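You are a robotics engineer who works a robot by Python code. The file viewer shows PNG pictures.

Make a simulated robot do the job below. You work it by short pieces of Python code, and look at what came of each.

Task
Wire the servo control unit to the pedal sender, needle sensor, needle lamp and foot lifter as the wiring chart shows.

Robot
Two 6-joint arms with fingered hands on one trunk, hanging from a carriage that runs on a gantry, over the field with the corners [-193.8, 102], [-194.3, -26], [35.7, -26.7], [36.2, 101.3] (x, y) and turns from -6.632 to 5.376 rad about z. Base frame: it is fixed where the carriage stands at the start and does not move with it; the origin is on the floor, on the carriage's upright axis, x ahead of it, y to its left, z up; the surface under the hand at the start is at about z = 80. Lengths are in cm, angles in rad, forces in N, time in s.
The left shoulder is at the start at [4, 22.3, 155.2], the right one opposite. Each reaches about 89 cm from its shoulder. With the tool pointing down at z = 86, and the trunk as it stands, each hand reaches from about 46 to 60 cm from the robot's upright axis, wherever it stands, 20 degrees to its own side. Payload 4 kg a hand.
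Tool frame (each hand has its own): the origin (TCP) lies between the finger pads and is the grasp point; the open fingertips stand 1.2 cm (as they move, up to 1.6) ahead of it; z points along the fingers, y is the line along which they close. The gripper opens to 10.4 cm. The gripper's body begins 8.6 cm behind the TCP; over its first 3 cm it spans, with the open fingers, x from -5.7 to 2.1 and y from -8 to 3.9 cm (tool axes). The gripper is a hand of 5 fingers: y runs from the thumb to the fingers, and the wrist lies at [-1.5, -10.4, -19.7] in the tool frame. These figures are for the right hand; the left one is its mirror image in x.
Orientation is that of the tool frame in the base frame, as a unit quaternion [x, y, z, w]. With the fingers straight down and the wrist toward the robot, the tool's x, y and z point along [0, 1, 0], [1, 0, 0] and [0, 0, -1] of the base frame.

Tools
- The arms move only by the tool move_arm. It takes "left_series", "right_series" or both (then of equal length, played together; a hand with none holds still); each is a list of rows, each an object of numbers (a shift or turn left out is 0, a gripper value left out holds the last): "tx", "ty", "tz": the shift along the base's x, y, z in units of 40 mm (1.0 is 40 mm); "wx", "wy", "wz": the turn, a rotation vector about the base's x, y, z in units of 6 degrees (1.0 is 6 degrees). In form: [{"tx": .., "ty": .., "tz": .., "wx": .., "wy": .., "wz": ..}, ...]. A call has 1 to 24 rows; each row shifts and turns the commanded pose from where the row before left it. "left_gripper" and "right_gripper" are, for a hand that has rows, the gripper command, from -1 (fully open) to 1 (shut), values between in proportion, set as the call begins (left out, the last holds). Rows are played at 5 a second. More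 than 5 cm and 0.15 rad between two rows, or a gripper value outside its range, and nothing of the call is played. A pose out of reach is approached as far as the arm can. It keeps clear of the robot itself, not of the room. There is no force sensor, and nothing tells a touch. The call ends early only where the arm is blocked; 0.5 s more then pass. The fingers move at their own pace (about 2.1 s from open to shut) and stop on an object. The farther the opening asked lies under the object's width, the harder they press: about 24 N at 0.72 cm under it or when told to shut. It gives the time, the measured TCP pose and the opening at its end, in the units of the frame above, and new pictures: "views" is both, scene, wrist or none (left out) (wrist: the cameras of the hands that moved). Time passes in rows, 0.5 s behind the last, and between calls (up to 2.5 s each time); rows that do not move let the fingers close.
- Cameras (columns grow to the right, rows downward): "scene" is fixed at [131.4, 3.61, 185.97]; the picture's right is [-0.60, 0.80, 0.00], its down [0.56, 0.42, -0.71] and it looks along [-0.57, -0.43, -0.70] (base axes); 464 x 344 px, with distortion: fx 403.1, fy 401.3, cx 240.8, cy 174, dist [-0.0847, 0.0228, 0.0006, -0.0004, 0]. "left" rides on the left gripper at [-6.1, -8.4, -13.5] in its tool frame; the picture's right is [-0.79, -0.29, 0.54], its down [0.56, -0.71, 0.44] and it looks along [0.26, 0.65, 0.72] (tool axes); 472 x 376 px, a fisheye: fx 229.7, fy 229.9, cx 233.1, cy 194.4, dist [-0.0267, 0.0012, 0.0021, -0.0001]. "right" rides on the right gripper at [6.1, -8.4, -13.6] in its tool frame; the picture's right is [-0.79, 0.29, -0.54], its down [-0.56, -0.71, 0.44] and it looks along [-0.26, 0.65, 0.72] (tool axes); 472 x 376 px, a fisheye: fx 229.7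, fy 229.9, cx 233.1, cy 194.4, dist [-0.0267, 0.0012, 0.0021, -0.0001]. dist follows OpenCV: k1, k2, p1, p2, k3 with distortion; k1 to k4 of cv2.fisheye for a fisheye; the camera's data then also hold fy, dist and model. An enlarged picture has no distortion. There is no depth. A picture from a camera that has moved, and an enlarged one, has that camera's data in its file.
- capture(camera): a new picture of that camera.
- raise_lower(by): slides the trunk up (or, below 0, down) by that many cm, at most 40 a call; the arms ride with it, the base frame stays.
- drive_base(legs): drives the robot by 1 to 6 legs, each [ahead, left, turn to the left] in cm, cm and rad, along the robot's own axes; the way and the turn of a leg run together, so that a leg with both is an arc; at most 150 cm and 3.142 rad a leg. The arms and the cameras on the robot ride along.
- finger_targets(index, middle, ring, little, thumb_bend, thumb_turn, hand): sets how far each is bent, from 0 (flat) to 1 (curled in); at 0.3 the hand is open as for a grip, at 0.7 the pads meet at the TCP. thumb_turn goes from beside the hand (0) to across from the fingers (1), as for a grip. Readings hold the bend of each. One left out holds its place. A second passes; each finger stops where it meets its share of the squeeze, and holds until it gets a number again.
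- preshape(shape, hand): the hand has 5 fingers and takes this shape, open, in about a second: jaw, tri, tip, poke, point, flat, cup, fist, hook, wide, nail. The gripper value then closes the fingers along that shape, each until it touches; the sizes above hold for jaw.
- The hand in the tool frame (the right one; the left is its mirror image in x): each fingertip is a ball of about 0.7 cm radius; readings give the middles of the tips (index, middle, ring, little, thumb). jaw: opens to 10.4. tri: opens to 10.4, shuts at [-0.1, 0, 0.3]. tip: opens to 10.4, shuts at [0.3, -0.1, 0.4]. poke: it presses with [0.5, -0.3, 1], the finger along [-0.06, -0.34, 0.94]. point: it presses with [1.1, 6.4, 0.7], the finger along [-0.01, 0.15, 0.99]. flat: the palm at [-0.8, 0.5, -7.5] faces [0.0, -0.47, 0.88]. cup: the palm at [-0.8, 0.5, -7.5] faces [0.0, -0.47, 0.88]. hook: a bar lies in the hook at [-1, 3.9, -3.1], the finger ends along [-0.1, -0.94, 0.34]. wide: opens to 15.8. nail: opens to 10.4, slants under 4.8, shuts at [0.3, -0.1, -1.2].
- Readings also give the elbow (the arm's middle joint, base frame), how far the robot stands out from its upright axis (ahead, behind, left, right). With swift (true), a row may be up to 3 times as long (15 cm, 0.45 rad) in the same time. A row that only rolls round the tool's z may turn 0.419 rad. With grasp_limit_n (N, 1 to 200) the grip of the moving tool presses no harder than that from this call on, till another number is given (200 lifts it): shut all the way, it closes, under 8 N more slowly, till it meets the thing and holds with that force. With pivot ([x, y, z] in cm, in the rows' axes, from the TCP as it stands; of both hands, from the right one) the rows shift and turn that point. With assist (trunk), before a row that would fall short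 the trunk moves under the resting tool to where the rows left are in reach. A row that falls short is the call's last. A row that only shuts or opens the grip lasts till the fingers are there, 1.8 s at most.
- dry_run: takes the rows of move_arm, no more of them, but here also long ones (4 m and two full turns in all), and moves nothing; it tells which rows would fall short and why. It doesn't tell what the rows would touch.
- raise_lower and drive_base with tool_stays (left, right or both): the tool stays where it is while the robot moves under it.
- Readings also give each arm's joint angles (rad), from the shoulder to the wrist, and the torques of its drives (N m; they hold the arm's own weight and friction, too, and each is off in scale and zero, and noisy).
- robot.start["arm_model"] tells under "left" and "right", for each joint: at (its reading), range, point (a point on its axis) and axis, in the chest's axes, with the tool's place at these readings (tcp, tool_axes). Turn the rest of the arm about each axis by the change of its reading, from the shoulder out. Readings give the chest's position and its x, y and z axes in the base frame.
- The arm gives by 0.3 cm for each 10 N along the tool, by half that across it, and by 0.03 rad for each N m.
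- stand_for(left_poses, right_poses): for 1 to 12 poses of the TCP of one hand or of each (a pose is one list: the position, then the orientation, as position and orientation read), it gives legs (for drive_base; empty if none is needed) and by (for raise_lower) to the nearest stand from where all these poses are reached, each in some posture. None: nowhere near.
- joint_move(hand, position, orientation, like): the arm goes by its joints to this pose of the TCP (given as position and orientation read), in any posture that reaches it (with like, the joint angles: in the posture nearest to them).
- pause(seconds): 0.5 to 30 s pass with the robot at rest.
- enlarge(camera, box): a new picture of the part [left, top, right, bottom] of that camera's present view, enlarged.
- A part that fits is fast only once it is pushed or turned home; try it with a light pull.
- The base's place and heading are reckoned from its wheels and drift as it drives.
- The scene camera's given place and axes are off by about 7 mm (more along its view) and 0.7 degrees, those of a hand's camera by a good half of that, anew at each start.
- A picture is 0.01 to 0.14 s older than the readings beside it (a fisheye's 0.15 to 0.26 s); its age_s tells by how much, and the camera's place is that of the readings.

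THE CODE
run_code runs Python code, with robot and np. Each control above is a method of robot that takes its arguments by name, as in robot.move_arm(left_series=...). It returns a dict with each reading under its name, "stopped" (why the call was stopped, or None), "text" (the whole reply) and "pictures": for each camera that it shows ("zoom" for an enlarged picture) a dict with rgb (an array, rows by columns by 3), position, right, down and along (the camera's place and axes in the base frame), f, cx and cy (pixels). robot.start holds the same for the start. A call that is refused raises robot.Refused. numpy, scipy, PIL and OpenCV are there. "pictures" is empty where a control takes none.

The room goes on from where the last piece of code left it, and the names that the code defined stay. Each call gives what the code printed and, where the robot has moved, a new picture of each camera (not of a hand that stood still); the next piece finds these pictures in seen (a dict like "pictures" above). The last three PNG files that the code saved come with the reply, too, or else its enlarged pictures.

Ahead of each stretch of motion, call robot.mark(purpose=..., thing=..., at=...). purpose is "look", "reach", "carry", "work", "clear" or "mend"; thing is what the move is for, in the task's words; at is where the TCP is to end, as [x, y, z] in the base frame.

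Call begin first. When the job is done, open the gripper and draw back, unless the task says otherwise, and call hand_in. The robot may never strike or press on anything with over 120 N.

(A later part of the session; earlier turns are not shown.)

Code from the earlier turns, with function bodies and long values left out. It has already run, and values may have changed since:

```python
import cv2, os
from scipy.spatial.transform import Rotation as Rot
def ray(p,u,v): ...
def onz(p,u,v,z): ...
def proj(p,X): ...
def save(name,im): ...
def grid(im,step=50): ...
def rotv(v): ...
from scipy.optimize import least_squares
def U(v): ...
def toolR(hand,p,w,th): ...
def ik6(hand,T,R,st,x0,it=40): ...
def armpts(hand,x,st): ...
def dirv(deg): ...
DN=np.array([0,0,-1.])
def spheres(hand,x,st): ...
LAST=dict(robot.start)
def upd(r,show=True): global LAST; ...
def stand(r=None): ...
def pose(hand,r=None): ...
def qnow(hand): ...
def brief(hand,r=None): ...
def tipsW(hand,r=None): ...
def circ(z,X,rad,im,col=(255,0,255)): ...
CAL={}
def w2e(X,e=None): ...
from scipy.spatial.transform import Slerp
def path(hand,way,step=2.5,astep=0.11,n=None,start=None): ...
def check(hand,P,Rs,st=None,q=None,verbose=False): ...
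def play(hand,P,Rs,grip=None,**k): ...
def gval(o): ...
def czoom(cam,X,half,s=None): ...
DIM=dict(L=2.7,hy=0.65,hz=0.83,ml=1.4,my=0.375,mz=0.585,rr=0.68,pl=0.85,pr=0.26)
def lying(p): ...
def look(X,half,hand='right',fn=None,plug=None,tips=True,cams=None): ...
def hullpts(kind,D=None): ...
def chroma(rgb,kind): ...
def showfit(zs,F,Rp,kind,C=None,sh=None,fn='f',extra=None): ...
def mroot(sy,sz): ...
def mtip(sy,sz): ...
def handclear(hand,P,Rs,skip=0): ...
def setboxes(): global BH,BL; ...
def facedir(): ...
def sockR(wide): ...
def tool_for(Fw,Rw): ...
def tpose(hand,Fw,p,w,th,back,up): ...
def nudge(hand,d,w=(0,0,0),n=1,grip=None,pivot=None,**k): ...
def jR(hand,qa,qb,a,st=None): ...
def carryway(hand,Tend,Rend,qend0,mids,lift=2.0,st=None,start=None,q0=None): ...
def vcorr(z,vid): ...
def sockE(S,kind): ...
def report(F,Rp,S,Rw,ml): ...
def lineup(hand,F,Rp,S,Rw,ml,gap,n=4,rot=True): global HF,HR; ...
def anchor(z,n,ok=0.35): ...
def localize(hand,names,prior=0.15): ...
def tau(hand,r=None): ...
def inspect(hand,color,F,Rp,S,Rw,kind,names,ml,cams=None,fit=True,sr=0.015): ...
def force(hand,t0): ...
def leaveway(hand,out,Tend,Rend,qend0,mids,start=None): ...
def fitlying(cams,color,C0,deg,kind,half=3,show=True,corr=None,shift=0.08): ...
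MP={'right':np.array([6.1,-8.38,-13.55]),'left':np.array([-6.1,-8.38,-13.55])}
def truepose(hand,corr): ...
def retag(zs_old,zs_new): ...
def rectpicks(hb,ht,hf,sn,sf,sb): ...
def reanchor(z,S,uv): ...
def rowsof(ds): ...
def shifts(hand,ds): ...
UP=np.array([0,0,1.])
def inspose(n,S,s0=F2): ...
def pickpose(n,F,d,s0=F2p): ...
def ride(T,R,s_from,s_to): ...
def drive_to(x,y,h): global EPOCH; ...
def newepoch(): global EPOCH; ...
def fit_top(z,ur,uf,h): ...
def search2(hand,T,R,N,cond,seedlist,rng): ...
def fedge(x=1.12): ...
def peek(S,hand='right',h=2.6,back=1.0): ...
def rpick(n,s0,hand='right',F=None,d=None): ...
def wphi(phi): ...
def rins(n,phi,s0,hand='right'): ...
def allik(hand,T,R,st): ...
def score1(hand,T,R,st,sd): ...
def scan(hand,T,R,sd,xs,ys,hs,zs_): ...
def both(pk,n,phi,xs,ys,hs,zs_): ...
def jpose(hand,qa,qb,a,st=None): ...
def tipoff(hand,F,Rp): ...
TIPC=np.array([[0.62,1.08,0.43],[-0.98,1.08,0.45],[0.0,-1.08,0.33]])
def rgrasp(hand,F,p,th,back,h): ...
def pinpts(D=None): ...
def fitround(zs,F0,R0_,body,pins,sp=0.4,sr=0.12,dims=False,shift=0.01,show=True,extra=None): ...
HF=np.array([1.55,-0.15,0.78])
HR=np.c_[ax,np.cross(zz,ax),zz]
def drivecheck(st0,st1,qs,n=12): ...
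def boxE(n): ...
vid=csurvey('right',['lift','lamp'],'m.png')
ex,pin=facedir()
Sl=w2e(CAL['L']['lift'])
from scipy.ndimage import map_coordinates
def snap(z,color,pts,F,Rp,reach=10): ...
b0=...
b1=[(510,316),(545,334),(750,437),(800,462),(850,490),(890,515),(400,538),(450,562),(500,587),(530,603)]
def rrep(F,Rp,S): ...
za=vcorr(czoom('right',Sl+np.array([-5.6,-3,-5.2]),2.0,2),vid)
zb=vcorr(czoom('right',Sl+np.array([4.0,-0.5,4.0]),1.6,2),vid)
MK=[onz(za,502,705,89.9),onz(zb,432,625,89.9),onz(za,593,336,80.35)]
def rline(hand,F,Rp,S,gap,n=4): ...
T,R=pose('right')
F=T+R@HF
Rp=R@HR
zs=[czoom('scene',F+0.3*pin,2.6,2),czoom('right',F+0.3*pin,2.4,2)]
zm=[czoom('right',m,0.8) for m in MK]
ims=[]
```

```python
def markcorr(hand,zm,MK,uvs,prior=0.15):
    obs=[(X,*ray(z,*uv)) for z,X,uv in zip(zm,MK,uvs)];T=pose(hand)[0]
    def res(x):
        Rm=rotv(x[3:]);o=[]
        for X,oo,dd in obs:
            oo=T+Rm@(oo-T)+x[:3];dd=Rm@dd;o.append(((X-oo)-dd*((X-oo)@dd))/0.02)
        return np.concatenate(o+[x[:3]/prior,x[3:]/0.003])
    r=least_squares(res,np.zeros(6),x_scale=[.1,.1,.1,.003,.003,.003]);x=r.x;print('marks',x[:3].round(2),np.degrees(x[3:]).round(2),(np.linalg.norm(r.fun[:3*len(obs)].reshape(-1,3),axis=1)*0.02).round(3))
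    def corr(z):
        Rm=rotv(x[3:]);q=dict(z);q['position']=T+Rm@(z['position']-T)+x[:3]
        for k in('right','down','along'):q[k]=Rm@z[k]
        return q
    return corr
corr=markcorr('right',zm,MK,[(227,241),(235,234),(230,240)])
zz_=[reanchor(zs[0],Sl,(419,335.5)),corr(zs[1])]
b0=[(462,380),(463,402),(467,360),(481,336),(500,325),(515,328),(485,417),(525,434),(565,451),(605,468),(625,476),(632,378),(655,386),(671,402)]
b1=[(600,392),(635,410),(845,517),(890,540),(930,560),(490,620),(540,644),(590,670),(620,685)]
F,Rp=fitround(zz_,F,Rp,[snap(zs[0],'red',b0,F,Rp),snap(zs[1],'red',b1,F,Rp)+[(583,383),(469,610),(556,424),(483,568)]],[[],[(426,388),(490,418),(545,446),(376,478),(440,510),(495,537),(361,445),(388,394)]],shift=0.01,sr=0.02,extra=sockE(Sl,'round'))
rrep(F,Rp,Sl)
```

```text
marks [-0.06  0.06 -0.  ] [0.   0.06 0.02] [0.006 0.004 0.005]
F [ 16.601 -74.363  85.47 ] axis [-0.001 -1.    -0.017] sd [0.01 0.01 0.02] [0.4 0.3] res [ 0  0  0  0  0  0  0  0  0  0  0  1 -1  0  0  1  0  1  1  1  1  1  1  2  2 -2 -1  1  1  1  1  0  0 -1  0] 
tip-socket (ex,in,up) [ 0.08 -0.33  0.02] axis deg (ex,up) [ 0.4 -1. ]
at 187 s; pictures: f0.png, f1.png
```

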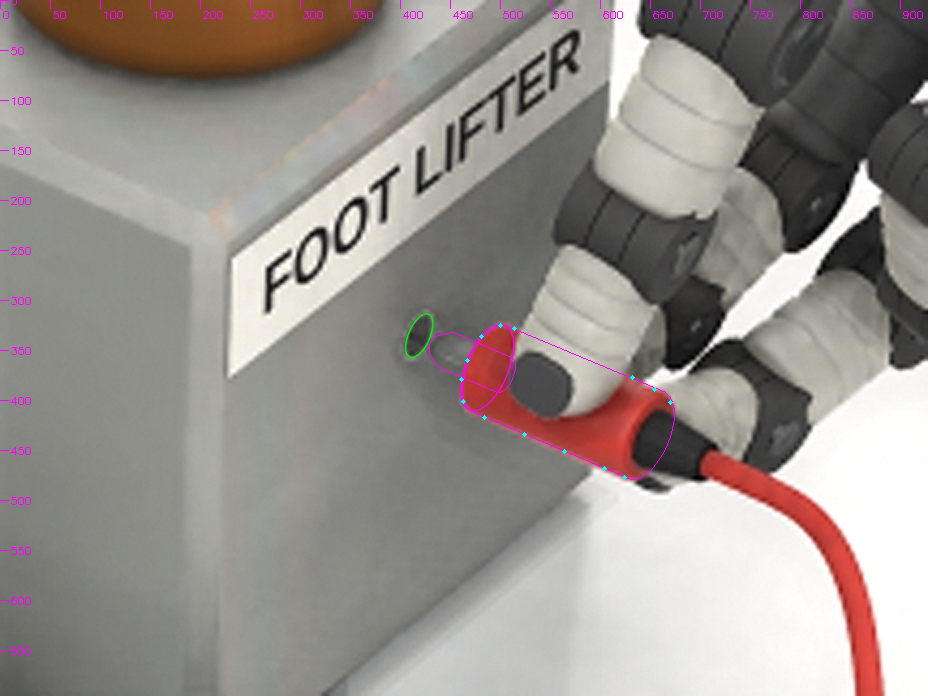

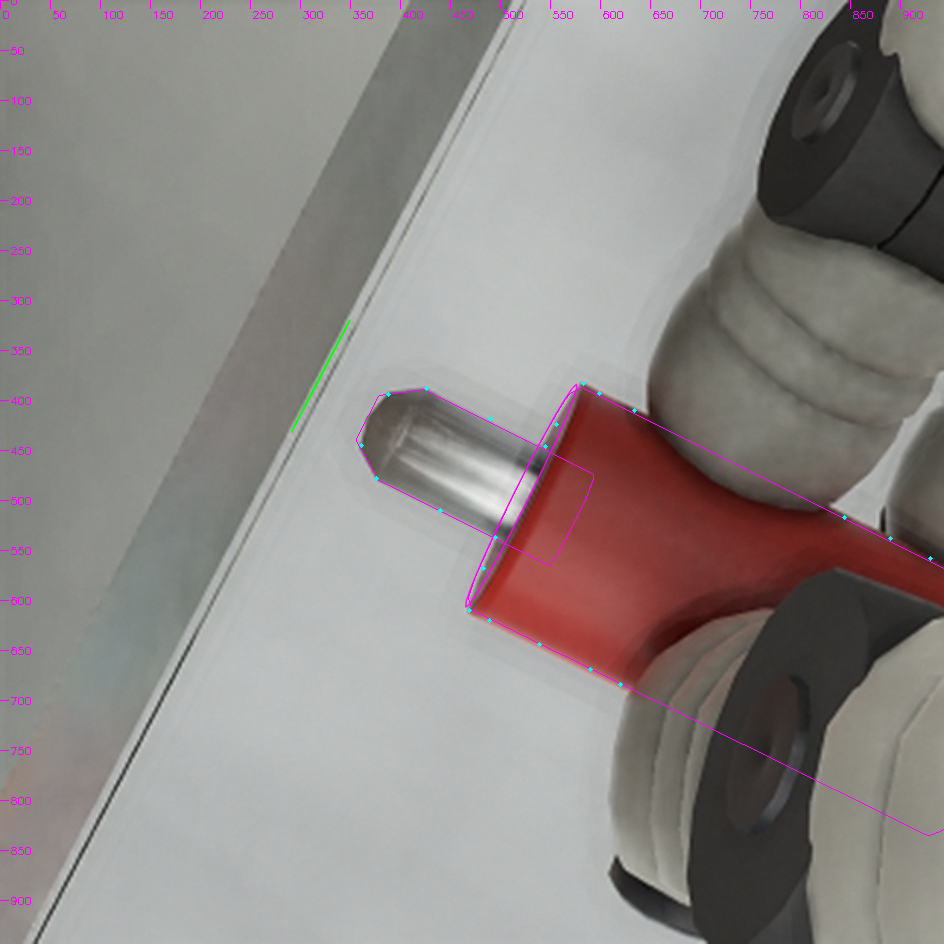

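```python
t0=tau('right');S=Sl
robot.mark(purpose='work',thing='press the red plug into the foot lifter',at=[float(v) for v in pose('right')[0]+1.25*pin])
shifts('right',[-0.08*ex-0.01*UP+0.15*pin,0.2*pin,0.25*pin,0.3*pin,0*pin,0*pin]);brief('right');force('right',t0)
zs=peek(S)
```

```text
t 188.7 pos [15.97, -73.65, 85.87] open 0.01 q [-0.056  0.506  1.501  0.478 -1.227  2.449] chest [19.96, -8.93, 142.81] stopped None
 tips [[0.57, 0.51, 0.37], [-0.96, 0.23, 0.2], [-2.55, -0.73, -5.83], [-4.22, -0.93, -6.35], [-0.01, -0.2, 0.21]] bend [0.7, 0.72, 0.97, 0.98, 0.7, 1.0] tau [8.64, 5.71, 0.93, 5.37, -1.06, 0.24, -0.08]
force by the hand (ex,in,up) N [-0.1  0.2  0.2]
at 189 s; pictures: scene, right, a.png, b.png
```

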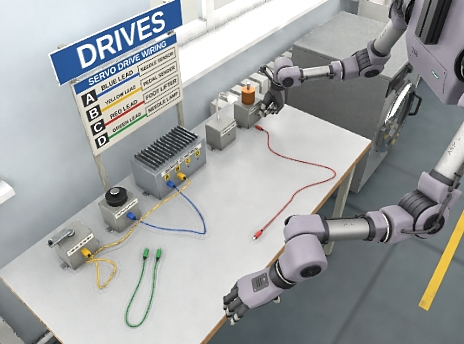

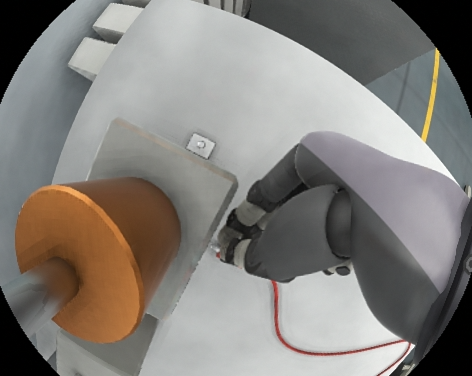

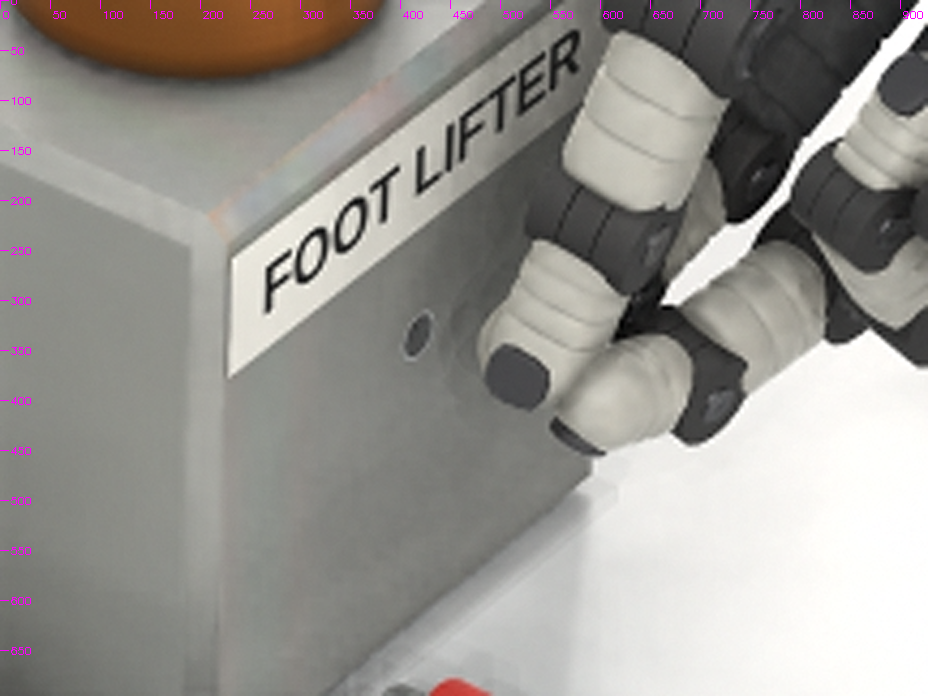

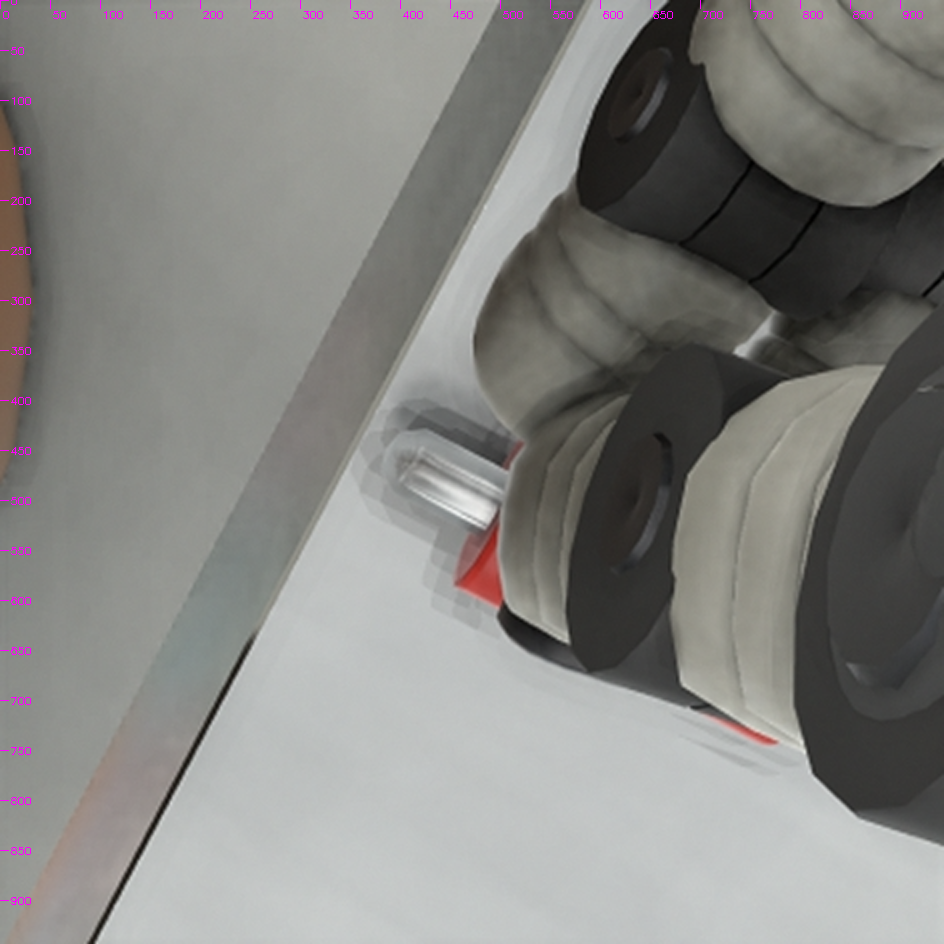

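```python
z=czoom('scene',Sl+np.array([1,5,-4.]),6,2);save('a.png',grid(z['rgb']))
print(LAST['text'])
```

```text
t: 188.7
left_position: [91.65, -22.64, 95.51]
left_orientation: [0.928, 0.372, 0.0, 0.0]
left_opening: 10.37
left_shape: jaw
left_bend: [0.3, 0.3, 0.3, 0.3, 0.3, 0.98]
left_fingertips: [[-1.11, 5.84, 0.28], [0.95, 5.9, 0.37], [3.19, 5.92, 0.04], [5.53, 5.48, -1.81], [-0.05, -5.85, 0.23]]
left_joint angles: [0.368, 0.354, 0.0, 1.34, 0.387, -1.08, -0.089]
left_joint torques: [15.91, 8.06, -0.28, 7.58, -0.42, 0.79, 0.08]
left_elbow: [57.43, 1.56, 113.83]
right_position: [15.97, -73.65, 85.87]
right_orientation: [-0.621, 0.676, -0.346, 0.194]
right_opening: 0.01
right_shape: tri
right_bend: [0.7, 0.72, 0.97, 0.98, 0.7, 1.0]
right_fingertips: [[0.57, 0.51, 0.37], [-0.96, 0.23, 0.2], [-2.55, -0.73, -5.83], [-4.22, -0.93, -6.35], [-0.01, -0.2, 0.21]]
right_joint angles: [-0.056, 0.506, 0.0, 1.501, 0.478, -1.227, 2.449]
right_joint torques: [8.64, 5.71, 0.93, 5.37, -1.06, 0.24, -0.08]
right_elbow: [-4.66, -39.7, 112.79]
right joints allow a turn about the tool's z of: [1.222, -1.222]
trunk travel left (down, up): [-60.1, 19.9]
robot x, y, heading: [20.01, -8.94, -0.808]
stands out: [66.8, 9.4, 48.7, 54.5]
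chest position: [19.96, -8.93, 142.81]
chest axes: [[0.6899, -0.7239, 0.0], [0.7239, 0.6899, 0.0], [0.0, 0.0, 1.0]]
at 189 s; pictures: a.png
```

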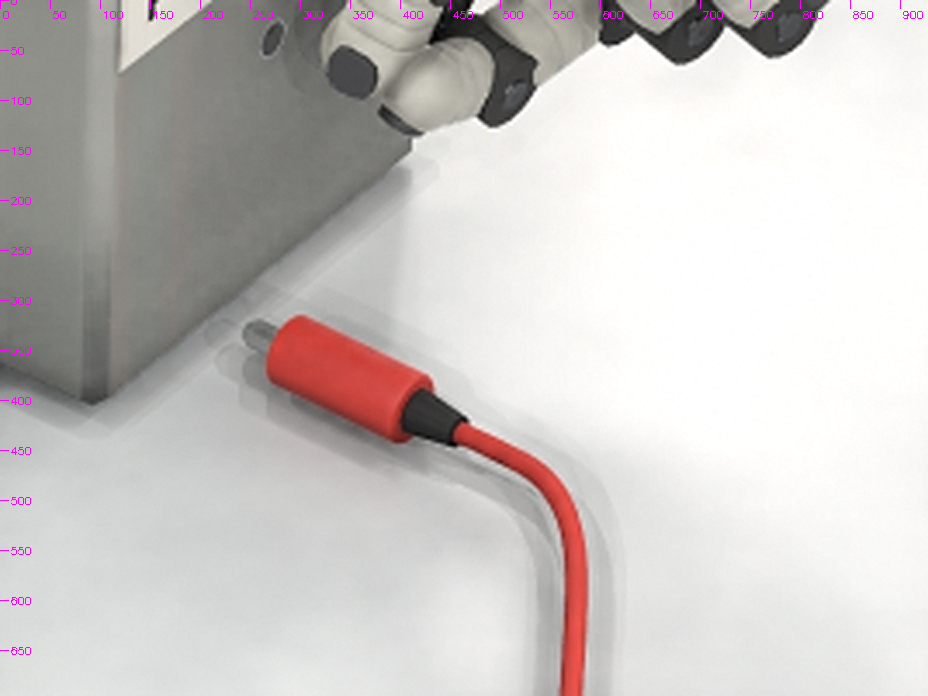

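```python
Cc=onz(z,348,378,CAL['tz']+0.65);print(Cc)
Fr,dr=fitlying(['scene'],'red',Cc,-96,'round',shift=0.001)
def rgrasp2(hand,F,p,th,back,roll,h):
    """roll: turn about the plug's axis (deg, thumb side down); h: height of the middle tip's centre over the plug's axis"""
    tp=TIPC*([1,1,1] if hand=='right' else[-1,1,1]);p=U(p);s=np.cross(UP,p)
    R=rotv(p*np.radians(roll)*(-1 if hand=='right' else 1))@toolR(hand,p,DN,th);W=tp@R.T
    m=np.array([(0.5*W[2]+0.25*W[0]+0.25*W[1])@p,(0.5*W[2]+0.3*W[0]+0.2*W[1])@s,W[1][2]])
    return np.array(F)+p*(-back-m[0])+s*(-m[1])+UP*(h-m[2]),R
st=np.array(stand())
for th in(8,10):
    Tg,Rg=rgrasp2('right',Fr,dirv(dr),np.radians(th),1.66,2.5,0.0)
    print(th,Tg,handclear('right',[Tg],[Rg]),'wrist',Tg+Rg@[-1.5,-10.4,-19.7],'cam',Tg+Rg@MP['right'])
    print(ik6('right',Tg,Rg,st,qnow('right')))
    for o in allik('right',Tg,Rg,st):print(o)
```

```text
[ 18.67  -72.212  80.791]
fit F [ 18.625 -73.569  80.79 ] axis [-0.037 -0.999 -0.001] wide [-0.    -0.001  1.   ] drot [0.  0.  3.9] sd [0.04 0.03 0.03] [0.6 0.4 0.7] shift [-0.  0.] inl [0.8] 
front [ 18.625 -73.569  80.79 ] yaw -92.1
8 [ 18.701 -71.946  81.324] [(2.3, 'lift', 7)] wrist [ 30.081 -68.134 100.152] cam [ 27.537 -76.428  95.212]
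(array([ 0.493,  0.095,  0.593, -0.495, -1.509,  2.49 ]), np.float64(4.841596134803894))
(array([ 0.493,  0.095,  0.593, -0.495, -1.509,  2.49 ]), np.float64(4.8), np.float64(0.5), (np.float64(-2.0863965463696843), 'shade'))
(array([ 0.466,  0.286,  0.812,  2.776,  1.625, -0.861]), np.float64(5.7), np.float64(0.09), (np.float64(-2.0986976971785904), 'shade'))
10 [ 18.702 -71.932  81.355] [(2.4, 'lift', 7)] wrist [ 30.099 -67.45  100.024] cam [ 27.562 -75.915  95.379]
(array([ 0.467,  0.089,  0.629, -0.519, -1.505,  2.513]), np.float64(5.2437284874216))
(array([ 0.467,  0.089,  0.629, -0.519, -1.505,  2.513]), np.float64(5.2), np.float64(0.49), (np.float64(-1.522074442844465), 'shade'))
(array([ 0.44 ,  0.281,  0.855,  2.758,  1.624, -0.84 ]), np.float64(6.1), np.float64(0.1), (np.float64(-1.5217287318154864), 'shade'))
at 189 s; pictures: f0.png
```

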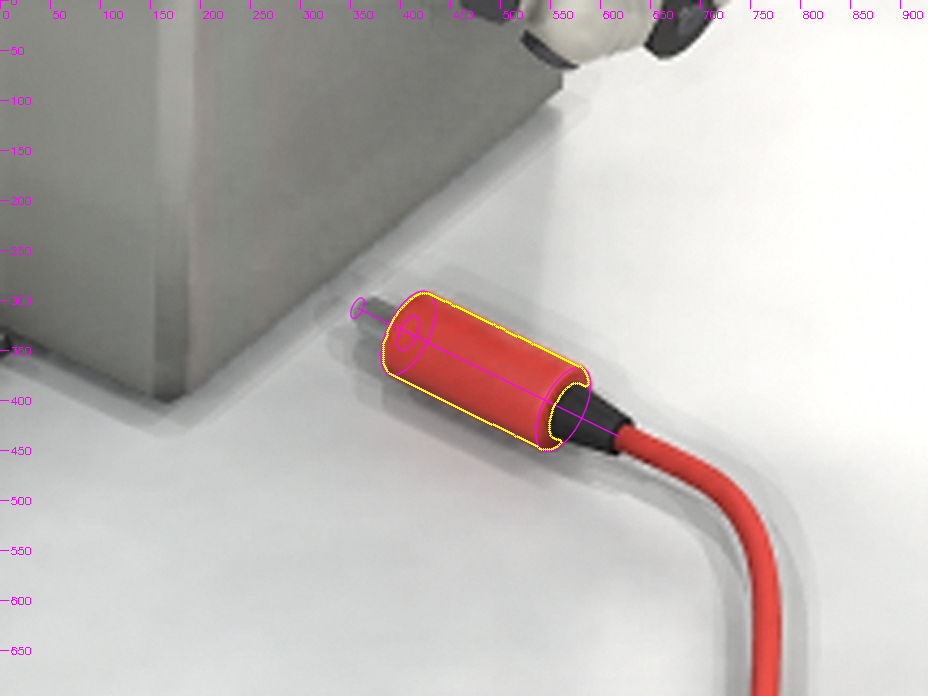

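```python
zl=czoom('scene',np.array([34.6,-75,101.]),5,2);im=zl['rgb'].astype(float);im=np.clip((im-150)*2.4,0,255).astype(np.uint8);save('a.png',grid(im))
ap=armpts('right',qnow('right'),stand());print(ap)
zw=czoom('scene',ap['wr'],11,2);im=zw['rgb'].copy()
for s_ in spheres('right',qnow('right'),stand())[-6:]:circ(zw,s_[:3],s_[3],im,(0,200,200))
save('b.png',grid(im))
z=robot.enlarge(camera='left',box=[330,0,470,120])['pictures']['zoom'];save('c.png',z['rgb'])
```

```text
{'sh': array([  6.577, -27.21 , 142.81 ]), 'el': array([ -4.571, -39.688, 112.585]), 'fe': array([ 14.512, -63.351, 106.358]), 'wr': array([  9.858, -67.522, 106.544])}
at 189 s; pictures: a.png, b.png, c.png
```

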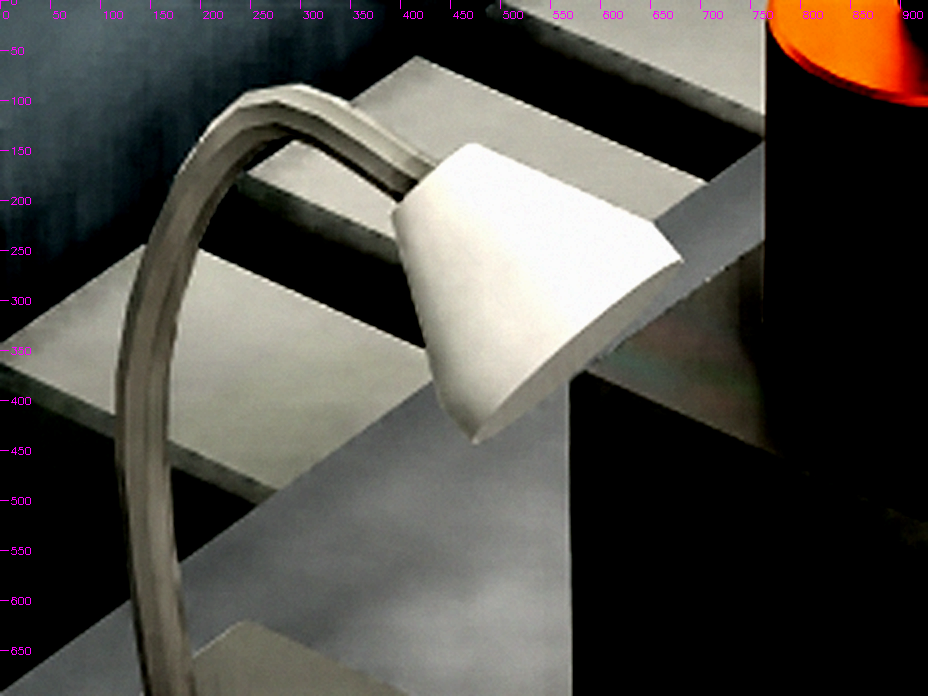

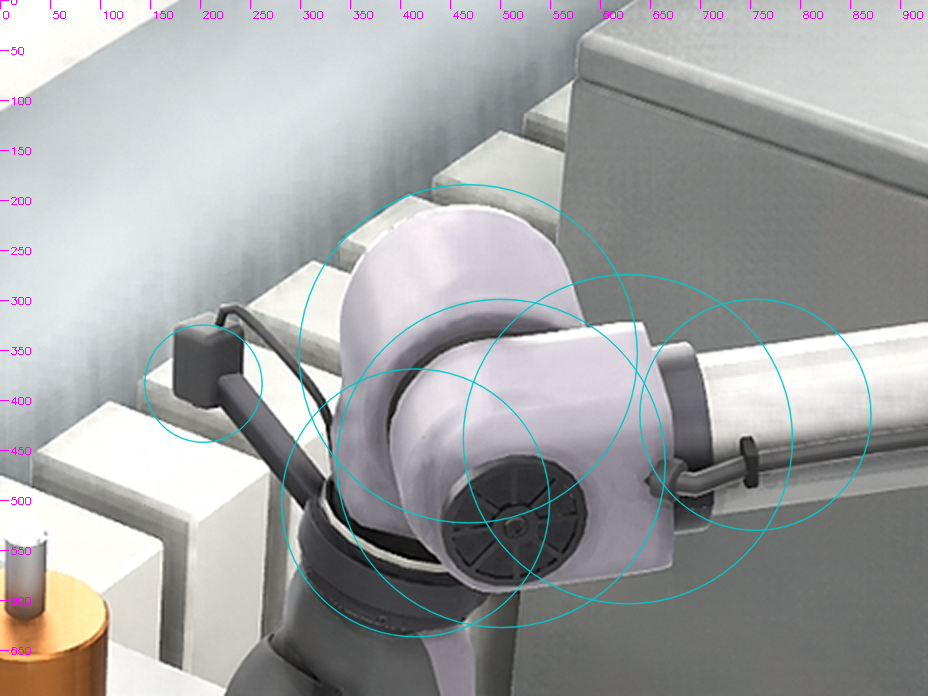

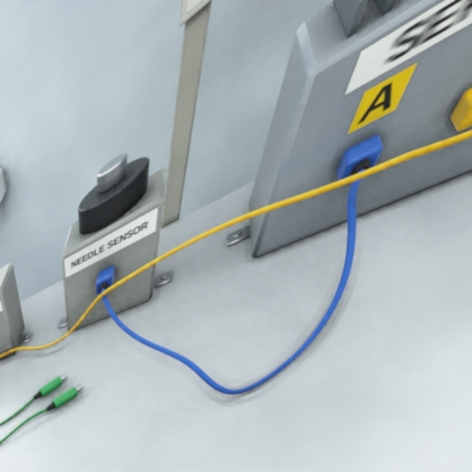

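```python
xl=w2e(CAL['L']['lamp'])[0]
def onx(z,u,v,x):
    o,d=ray(z,u,v);return o+d*(x-o[0])/d[0]
rim=onx(zl,578,350,xl);top=onx(zl,432,178,xl);arc=onx(zl,285,105,xl);print(rim,top,arc)
SH=np.array([[*rim,2.05],[*((rim+top)/2),1.5],[*top,0.9],[*arc,0.6]])
def shadeclear(hand,q,st):
    S_=spheres(hand,q,st);d=np.linalg.norm(S_[:,None,:3]-SH[None,:,:3],axis=2)-S_[:,3:4]-SH[None,:,3];i,j=np.unravel_index(d.argmin(),d.shape);return round(float(d[i,j]),1),int(i)
for dyaw in(0,6,10,14):
    Tg,Rg=rgrasp2('right',Fr-dirv(dr)*1.66+dirv(dr+dyaw)*1.66,dirv(dr+dyaw),np.radians(8),1.66,2.5,0.0)
    q,s=ik6('right',Tg,Rg,st,qnow('right'));q2,s2=ik6('right',Tg+3*UP,Rg,st,q)
    print(dyaw,q,round(s,1),shadeclear('right',q,st),shadeclear('right',q2,st),handclear('right',[Tg],[Rg]),{k:v.round(1).tolist() for k,v in armpts('right',q,st).items()})
```

```text
[ 34.522 -72.994 101.76 ] [ 34.522 -75.62  103.606] [ 34.522 -78.314 103.767]
0 [ 0.493  0.095  0.593 -0.495 -1.509  2.49 ] 4.8 (-0.6, 16) (-0.6, 16) [(2.3, 'lift', 7)] {'sh': [6.6, -27.2, 142.8], 'el': [17.2, -43.1, 114.1], 'fe': [33.2, -63.6, 97.1], 'wr': [30.1, -68.1, 100.2]}
6 [ 0.432  0.092  0.689 -0.533 -1.489  2.401] 5.9 (0.6, 16) (0.5, 16) [(2.0, 'lift', 7)] {'sh': [6.6, -27.2, 142.8], 'el': [16.1, -41.8, 113.0], 'fe': [32.6, -62.5, 96.9], 'wr': [29.7, -67.0, 100.2]}
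10 [ 0.394  0.091  0.746 -0.555 -1.469  2.342] 6.5 (1.4, 16) (1.3, 16) [(1.8, 'lift', 0)] {'sh': [6.6, -27.2, 142.8], 'el': [15.3, -40.9, 112.3], 'fe': [32.1, -61.8, 96.8], 'wr': [29.3, -66.2, 100.2]}
14 [ 0.359  0.09   0.797 -0.575 -1.445  2.285] 7.0 (2.2, 16) (2.2, 16) [(1.6, 'lift', 0)] {'sh': [6.6, -27.2, 142.8], 'el': [14.6, -40.1, 111.8], 'fe': [31.7, -61.1, 96.6], 'wr': [28.9, -65.5, 100.2]}
at 189 s; pictures: none, as the robot has not moved
```

```python
THR=np.radians(8);DY=8
def rtarget(hand,F,d,dy=0,h=0.0,roll=2.5,back=1.66):
    return rgrasp2(hand,F-dirv(d)*back+dirv(d+dy)*back,dirv(d+dy),THR,back,roll,h)
Tg,Rg=rtarget('right',Fr,dr,DY)
T,R=pose('right');Rm=Slerp([0,1],Rot.from_matrix([R,Rg]))([0.25,0.65]).as_matrix()
way=[(T+[0.5,2.2,0.1],Rm[0]),(np.array([17.8,-70.8,85.0]),Rm[1]),(Tg+1.7*UP,Rg)]
P,Rs=path('right',way,step=1.8);check('right',P,Rs);print(handclear('right',P,Rs))
q=qnow('right')
for T_,R_ in zip(P,Rs):
    q,_=ik6('right',T_,R_,st,q);print(T_.round(1),(T_+R_@MP['right']).round(1),shadeclear('right',q,st))
```

```text
rows 10 margin 0.41 sv 7.1 clear -0.4 shade max dq 0.13 end q [ 0.383  0.095  0.823 -0.538 -1.545  2.332]
[(0.7, 'lift', 7), (1.5, 'lift', 7), (2.3, 'lift', 7), (2.8, 'coil', 11), (2.8, 'coil', 11), (2.5, 'coil', 11), (2.7, 'coil', 11), (3.1, 'lift', 7), (2.8, 'lift', 7), (2.3, 'lift', 7), (1.9, 'lift', 7)]
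[ 16.  -73.6  85.9] [ 11.6 -76.4 102.1] (15.5, 15)
[ 16.1 -72.8  85.9] [ 12.7 -75.7 102.4] (14.8, 15)
[ 16.3 -72.   86. ] [ 14.1 -74.9 102.6] (13.8, 15)
[ 16.5 -71.4  86. ] [ 15.9 -74.5 102.7] (12.4, 15)
[ 16.9 -71.1  85.8] [ 17.9 -74.3 102.6] (10.6, 15)
[ 17.3 -70.9  85.5] [ 20.  -74.1 102. ] (8.8, 15)
[ 17.7 -70.8  85.1] [ 22.1 -74.1 101.3] (7.1, 15)
[ 18.  -70.9  84.7] [ 24.  -74.2 100.3] (5.6, 16)
[ 18.3 -71.2  84.1] [ 25.7 -74.4  99.1] (3.6, 16)
[ 18.5 -71.6  83.5] [ 27.  -74.8  98. ] (2.0, 16)
[ 18.7 -71.9  83. ] [ 28.1 -75.2  96.9] (0.8, 16)
at 189 s; pictures: none, as the robot has not moved
```

```python
DY=10;Tg,Rg=rtarget('right',Fr,dr,DY)
T,R=pose('right');Rm=Slerp([0,1],Rot.from_matrix([R,Rg]))([0.25,0.65]).as_matrix()
way=[(T+[0.5,2.2,0.1],Rm[0]),(np.array([17.8,-70.8,85.0]),Rm[1]),(Tg+1.7*UP,Rg)]
P,Rs=path('right',way,step=1.8)
robot.mark(purpose='mend',thing='pick up the fallen red plug',at=[float(v) for v in Tg])
r=play('right',P,Rs,grip=gval(2.2));upd(robot.pause(seconds=0.5));brief('right')
Fq,dq=fitlying(['right'],'red',Fr-dirv(dr)*1.4,dr,'round',shift=0.001)
print(Fr,dr)
z=czoom('scene',np.array([26,-72,92.]),15,2);save('a.png',z['rgb'])
o=look(Fr-dirv(dr)*1.2+0.7*UP,3.2,plug=(Fr,lying(dirv(dr)),'round'),cams=['scene'])
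```

```text
t 191.8 pos [18.58, -72.0, 82.91] open 2.06 q [ 0.356  0.096  0.862 -0.545 -1.534  2.306] chest [19.96, -8.93, 142.81] stopped None
 tips [[0.61, 1.85, 0.38], [-1.07, 1.83, 0.35], [-2.52, -0.74, -5.46], [-4.15, -1.02, -6.26], [0.03, -1.89, 0.24]] bend [0.61, 0.61, 0.95, 0.96, 0.62, 1.0] tau [14.86, 1.61, 0.82, 5.2, -1.44, -0.64, -0.04]
fit F [ 18.526 -73.751  80.79 ] axis [-0.031 -1.    -0.001] wide [ 0.    -0.001  1.   ] drot [-0.   0.1  0.3] sd [0.02 0.01 0.03] [0.6 0.4 0.6] shift [-0.  0.] inl [0.67] 
front [ 18.526 -73.751  80.79 ] yaw -91.8
[ 18.625 -73.569  80.79 ] -92.10496959634553
at 192 s; pictures: scene, right, f0.png, a.png, v_scene.png
```

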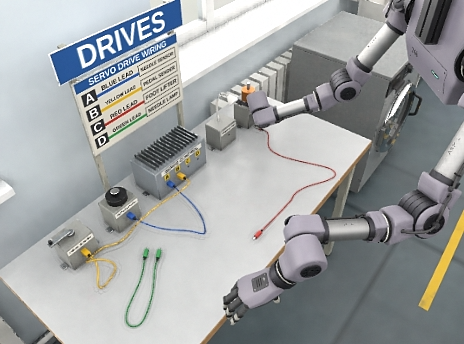

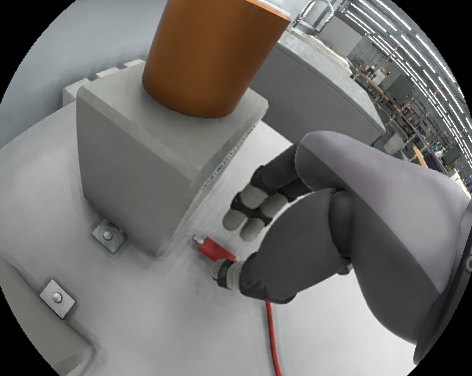

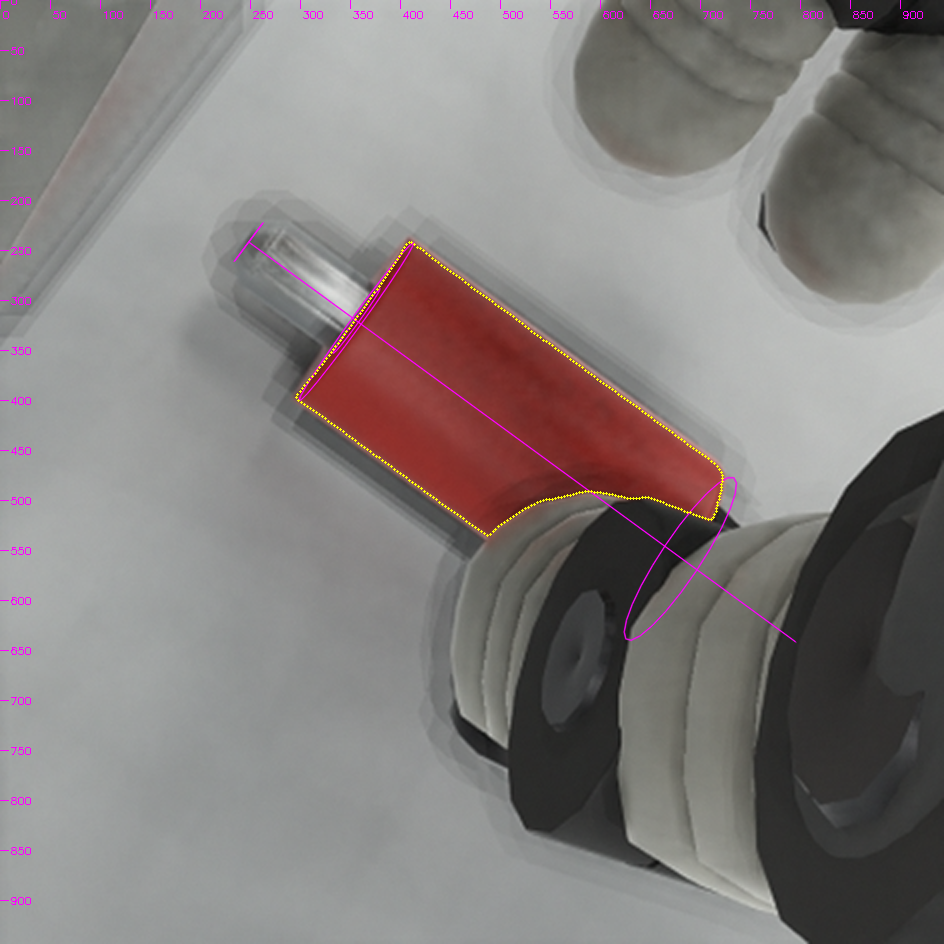

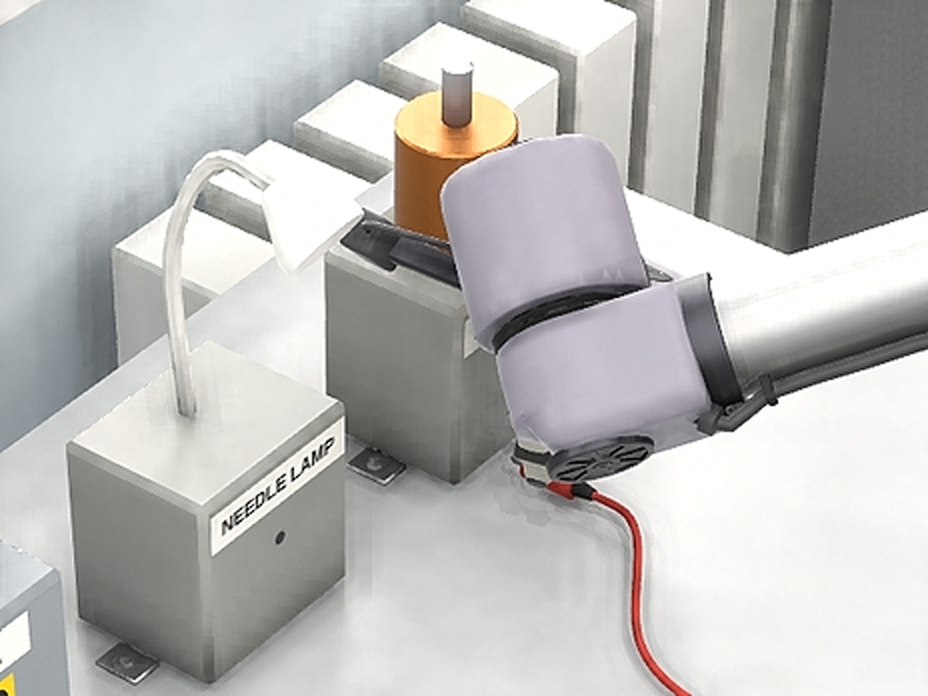

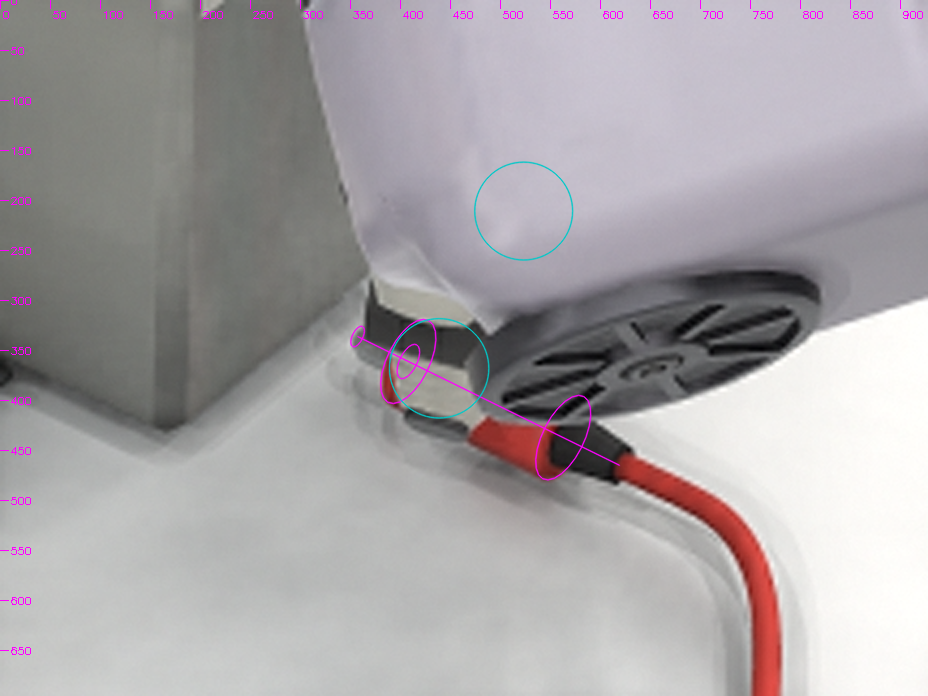

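```python
DY=7;Tg,Rg=rtarget('right',Fq,dq,DY,h=-0.08);t0=tau('right')
P,Rs=path('right',[(Tg,Rg)],n=4);play('right',P,Rs);upd(robot.pause(seconds=0.5));brief('right');force('right',t0);print(Tg)
Fq,dq=fitlying(['right'],'red',Fq-dirv(dq)*1.4,dq,'round',shift=0.001)
T,R=pose('right');print(((tipsW('right')[[0,1,4]]-Fq)@lying(dirv(dq))).round(2));print('in hand',R.T@(Fq-T),R.T@dirv(dq))
```

```text
t 193.6 pos [18.62, -72.15, 81.48] open 2.06 q [ 0.421  0.094  0.705 -0.541 -1.482  2.375] chest [19.96, -8.93, 142.81] stopped None
 tips [[0.61, 1.85, 0.38], [-1.07, 1.83, 0.35], [-2.52, -0.74, -5.46], [-4.15, -1.02, -6.26], [0.03, -1.89, 0.24]] bend [0.61, 0.61, 0.95, 0.96, 0.62, 1.0] tau [15.67, 1.49, 0.89, 4.98, -1.4, -0.67, -0.07]
force by the hand (ex,in,up) N [0.5 0.2 0.5]
[ 18.598 -72.126  81.244]
fit F [ 18.502 -73.821  80.79 ] axis [-0.019 -1.     0.001] wide [0.    0.001 1.   ] drot [-0.  -0.   0.7] sd [0.02 0.02 0.03] [0.6 0.4 0.6] shift [-0.  0.] inl [0.71] 
front [ 18.502 -73.821  80.79 ] yaw -91.1
[[-0.81 -1.69  0.48]
 [-2.47 -1.87  0.28]
 [-1.82  1.96  0.37]]
in hand [1.542 0.245 0.918] [0.984 0.114 0.139]
at 194 s; pictures: scene, right, f0.png
```

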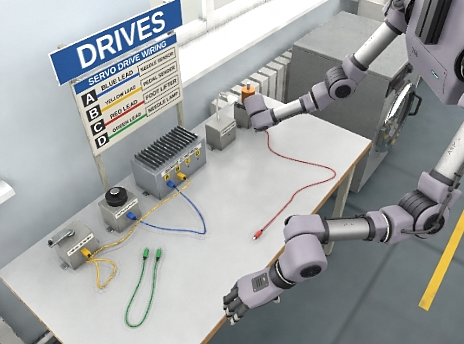

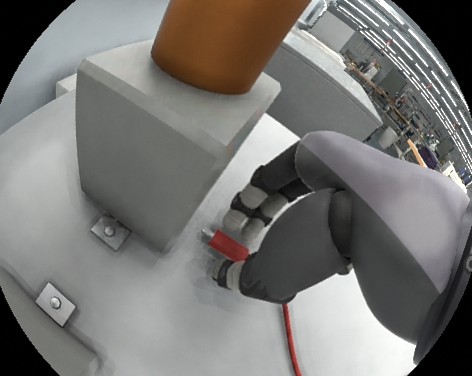

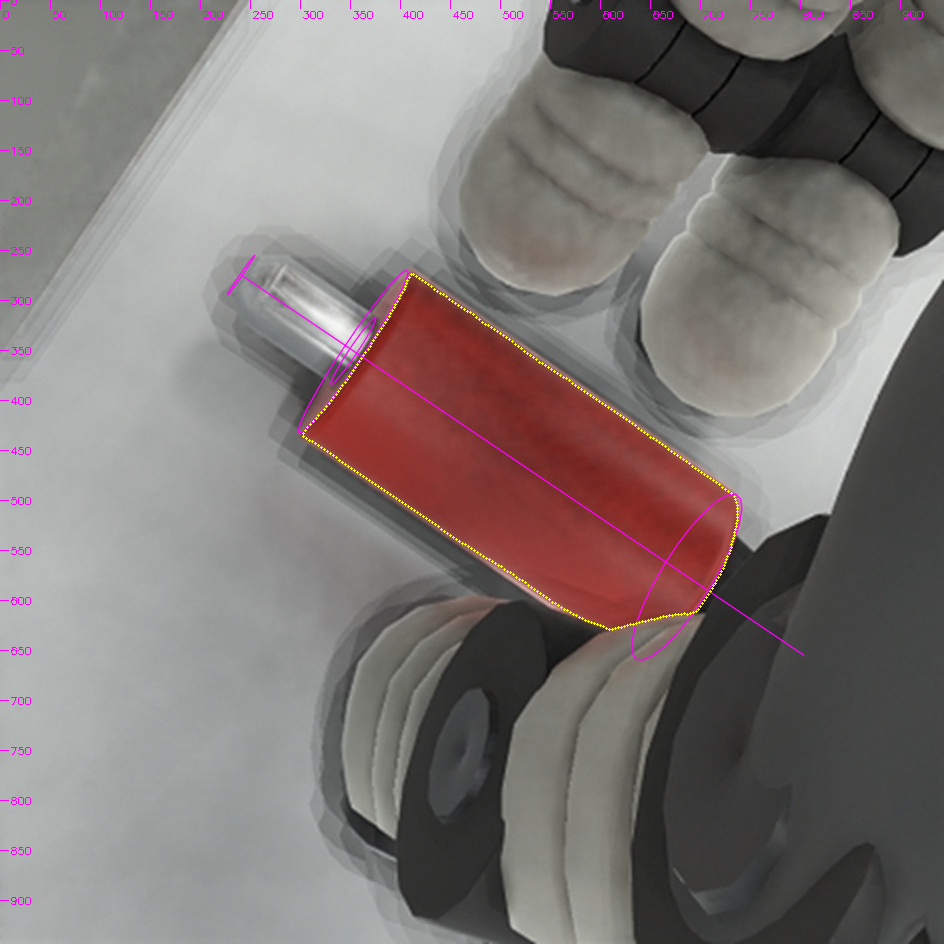

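```python
shifts('right',[-0.22*UP+0.03*pin,-0.18*UP,0*UP,0*UP]);brief('right');force('right',t0)
Fq,dq=fitlying(['right'],'red',Fq-dirv(dq)*1.4,dq,'round',shift=0.001)
T,R=pose('right');print(((tipsW('right')[[0,1,4]]-Fq)@lying(dirv(dq))).round(2));print('in hand',R.T@(Fq-T),R.T@dirv(dq))
```

```text
t 194.6 pos [18.71, -72.26, 81.28] open 2.2 q [ 0.426  0.094  0.695 -0.539 -1.475  2.375] chest [19.96, -8.95, 142.81] stopped None
 tips [[0.61, 1.85, 0.38], [-1.07, 1.83, 0.35], [-2.52, -0.74, -5.46], [-4.15, -1.02, -6.26], [-0.19, -1.92, 0.28]] bend [0.61, 0.62, 0.95, 0.96, 0.62, 1.0] tau [12.94, 1.04, 0.88, 3.84, -0.5, 0.19, -0.08]
force by the hand (ex,in,up) N [ 0.3  2.8 -8.1]
fit F [ 18.625 -73.689  80.785] axis [-0.021 -1.     0.001] wide [0.    0.001 1.   ] drot [-0.  -0.  -0.1] sd [0.02 0.02 0.03] [0.6 0.4 0.6] shift [-0.  0.] inl [0.72] 
front [ 18.625 -73.689  80.785] yaw -91.2
[[-0.56 -1.71  0.28]
 [-2.22 -1.9   0.08]
 [-1.8   1.93  0.11]]
in hand [1.332 0.203 0.692] [0.983 0.118 0.14 ]
at 195 s; pictures: scene, f0.png
```

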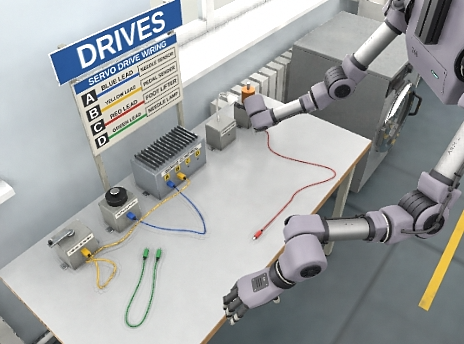

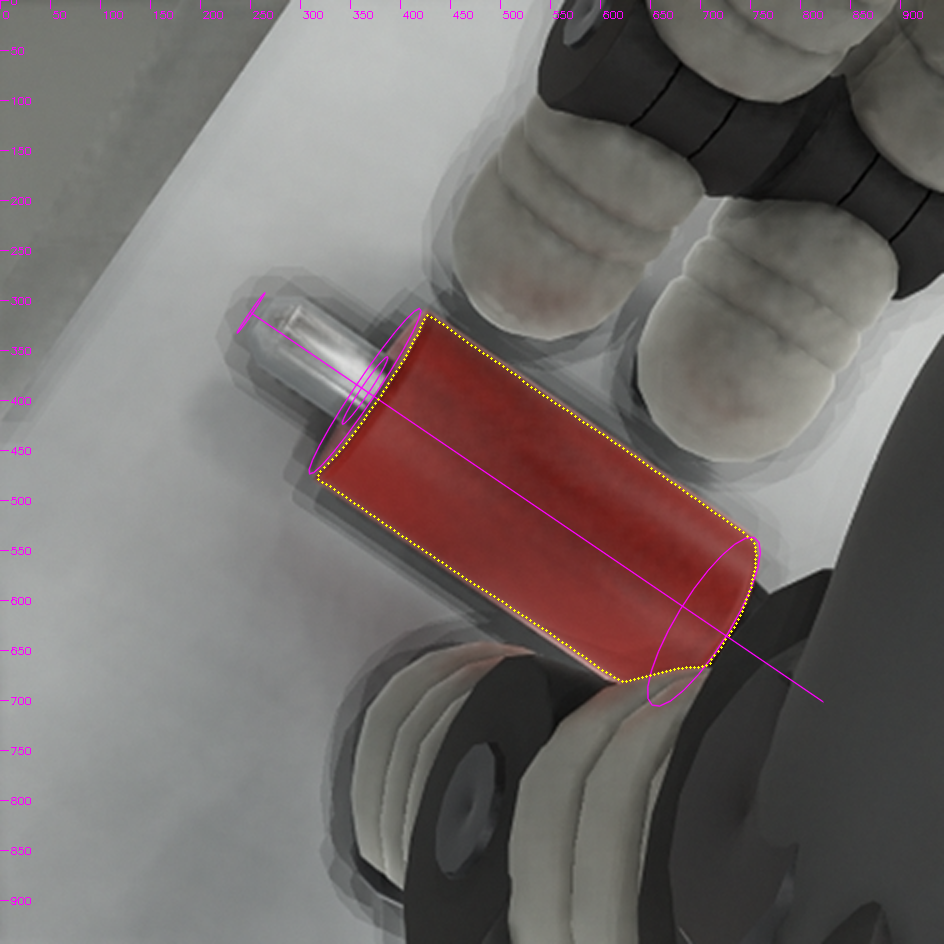

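```python
p=dirv(dq+DY)
shifts('right',[-0.17*p+0.02*UP,-0.15*p])
upd(robot.move_arm(right_series=[{'tx':0}]*3,right_gripper=1.0,grasp_limit_n=8));brief('right');force('right',t0)
T,R=pose('right');F=T+R@np.array([1.5,-0.08,0.68]);Rp=lying(R@np.array([0.99,0,0.139]))
zh=czoom('right',F-Rp[:,0]*1.0,2.6,2);showfit([zh],F,Rp,'round')
```

```text
t 196.8 pos [18.54, -72.03, 81.3] open 0.78 q [ 0.415  0.091  0.709 -0.543 -1.48   2.379] chest [19.89, -9.06, 142.84] stopped None
 tips [[0.63, 1.1, 0.37], [-0.96, 1.0, 0.36], [-2.58, -0.68, -5.62], [-4.15, -1.02, -6.26], [-0.06, -1.4, 0.29]] bend [0.67, 0.68, 0.95, 0.96, 0.66, 1.0] tau [13.53, 0.12, 0.85, 3.71, -0.48, -0.38, -0.11]
force by the hand (ex,in,up) N [ 0.9 -0.1 -4.9]
at 197 s; pictures: scene, right, f0.png
```

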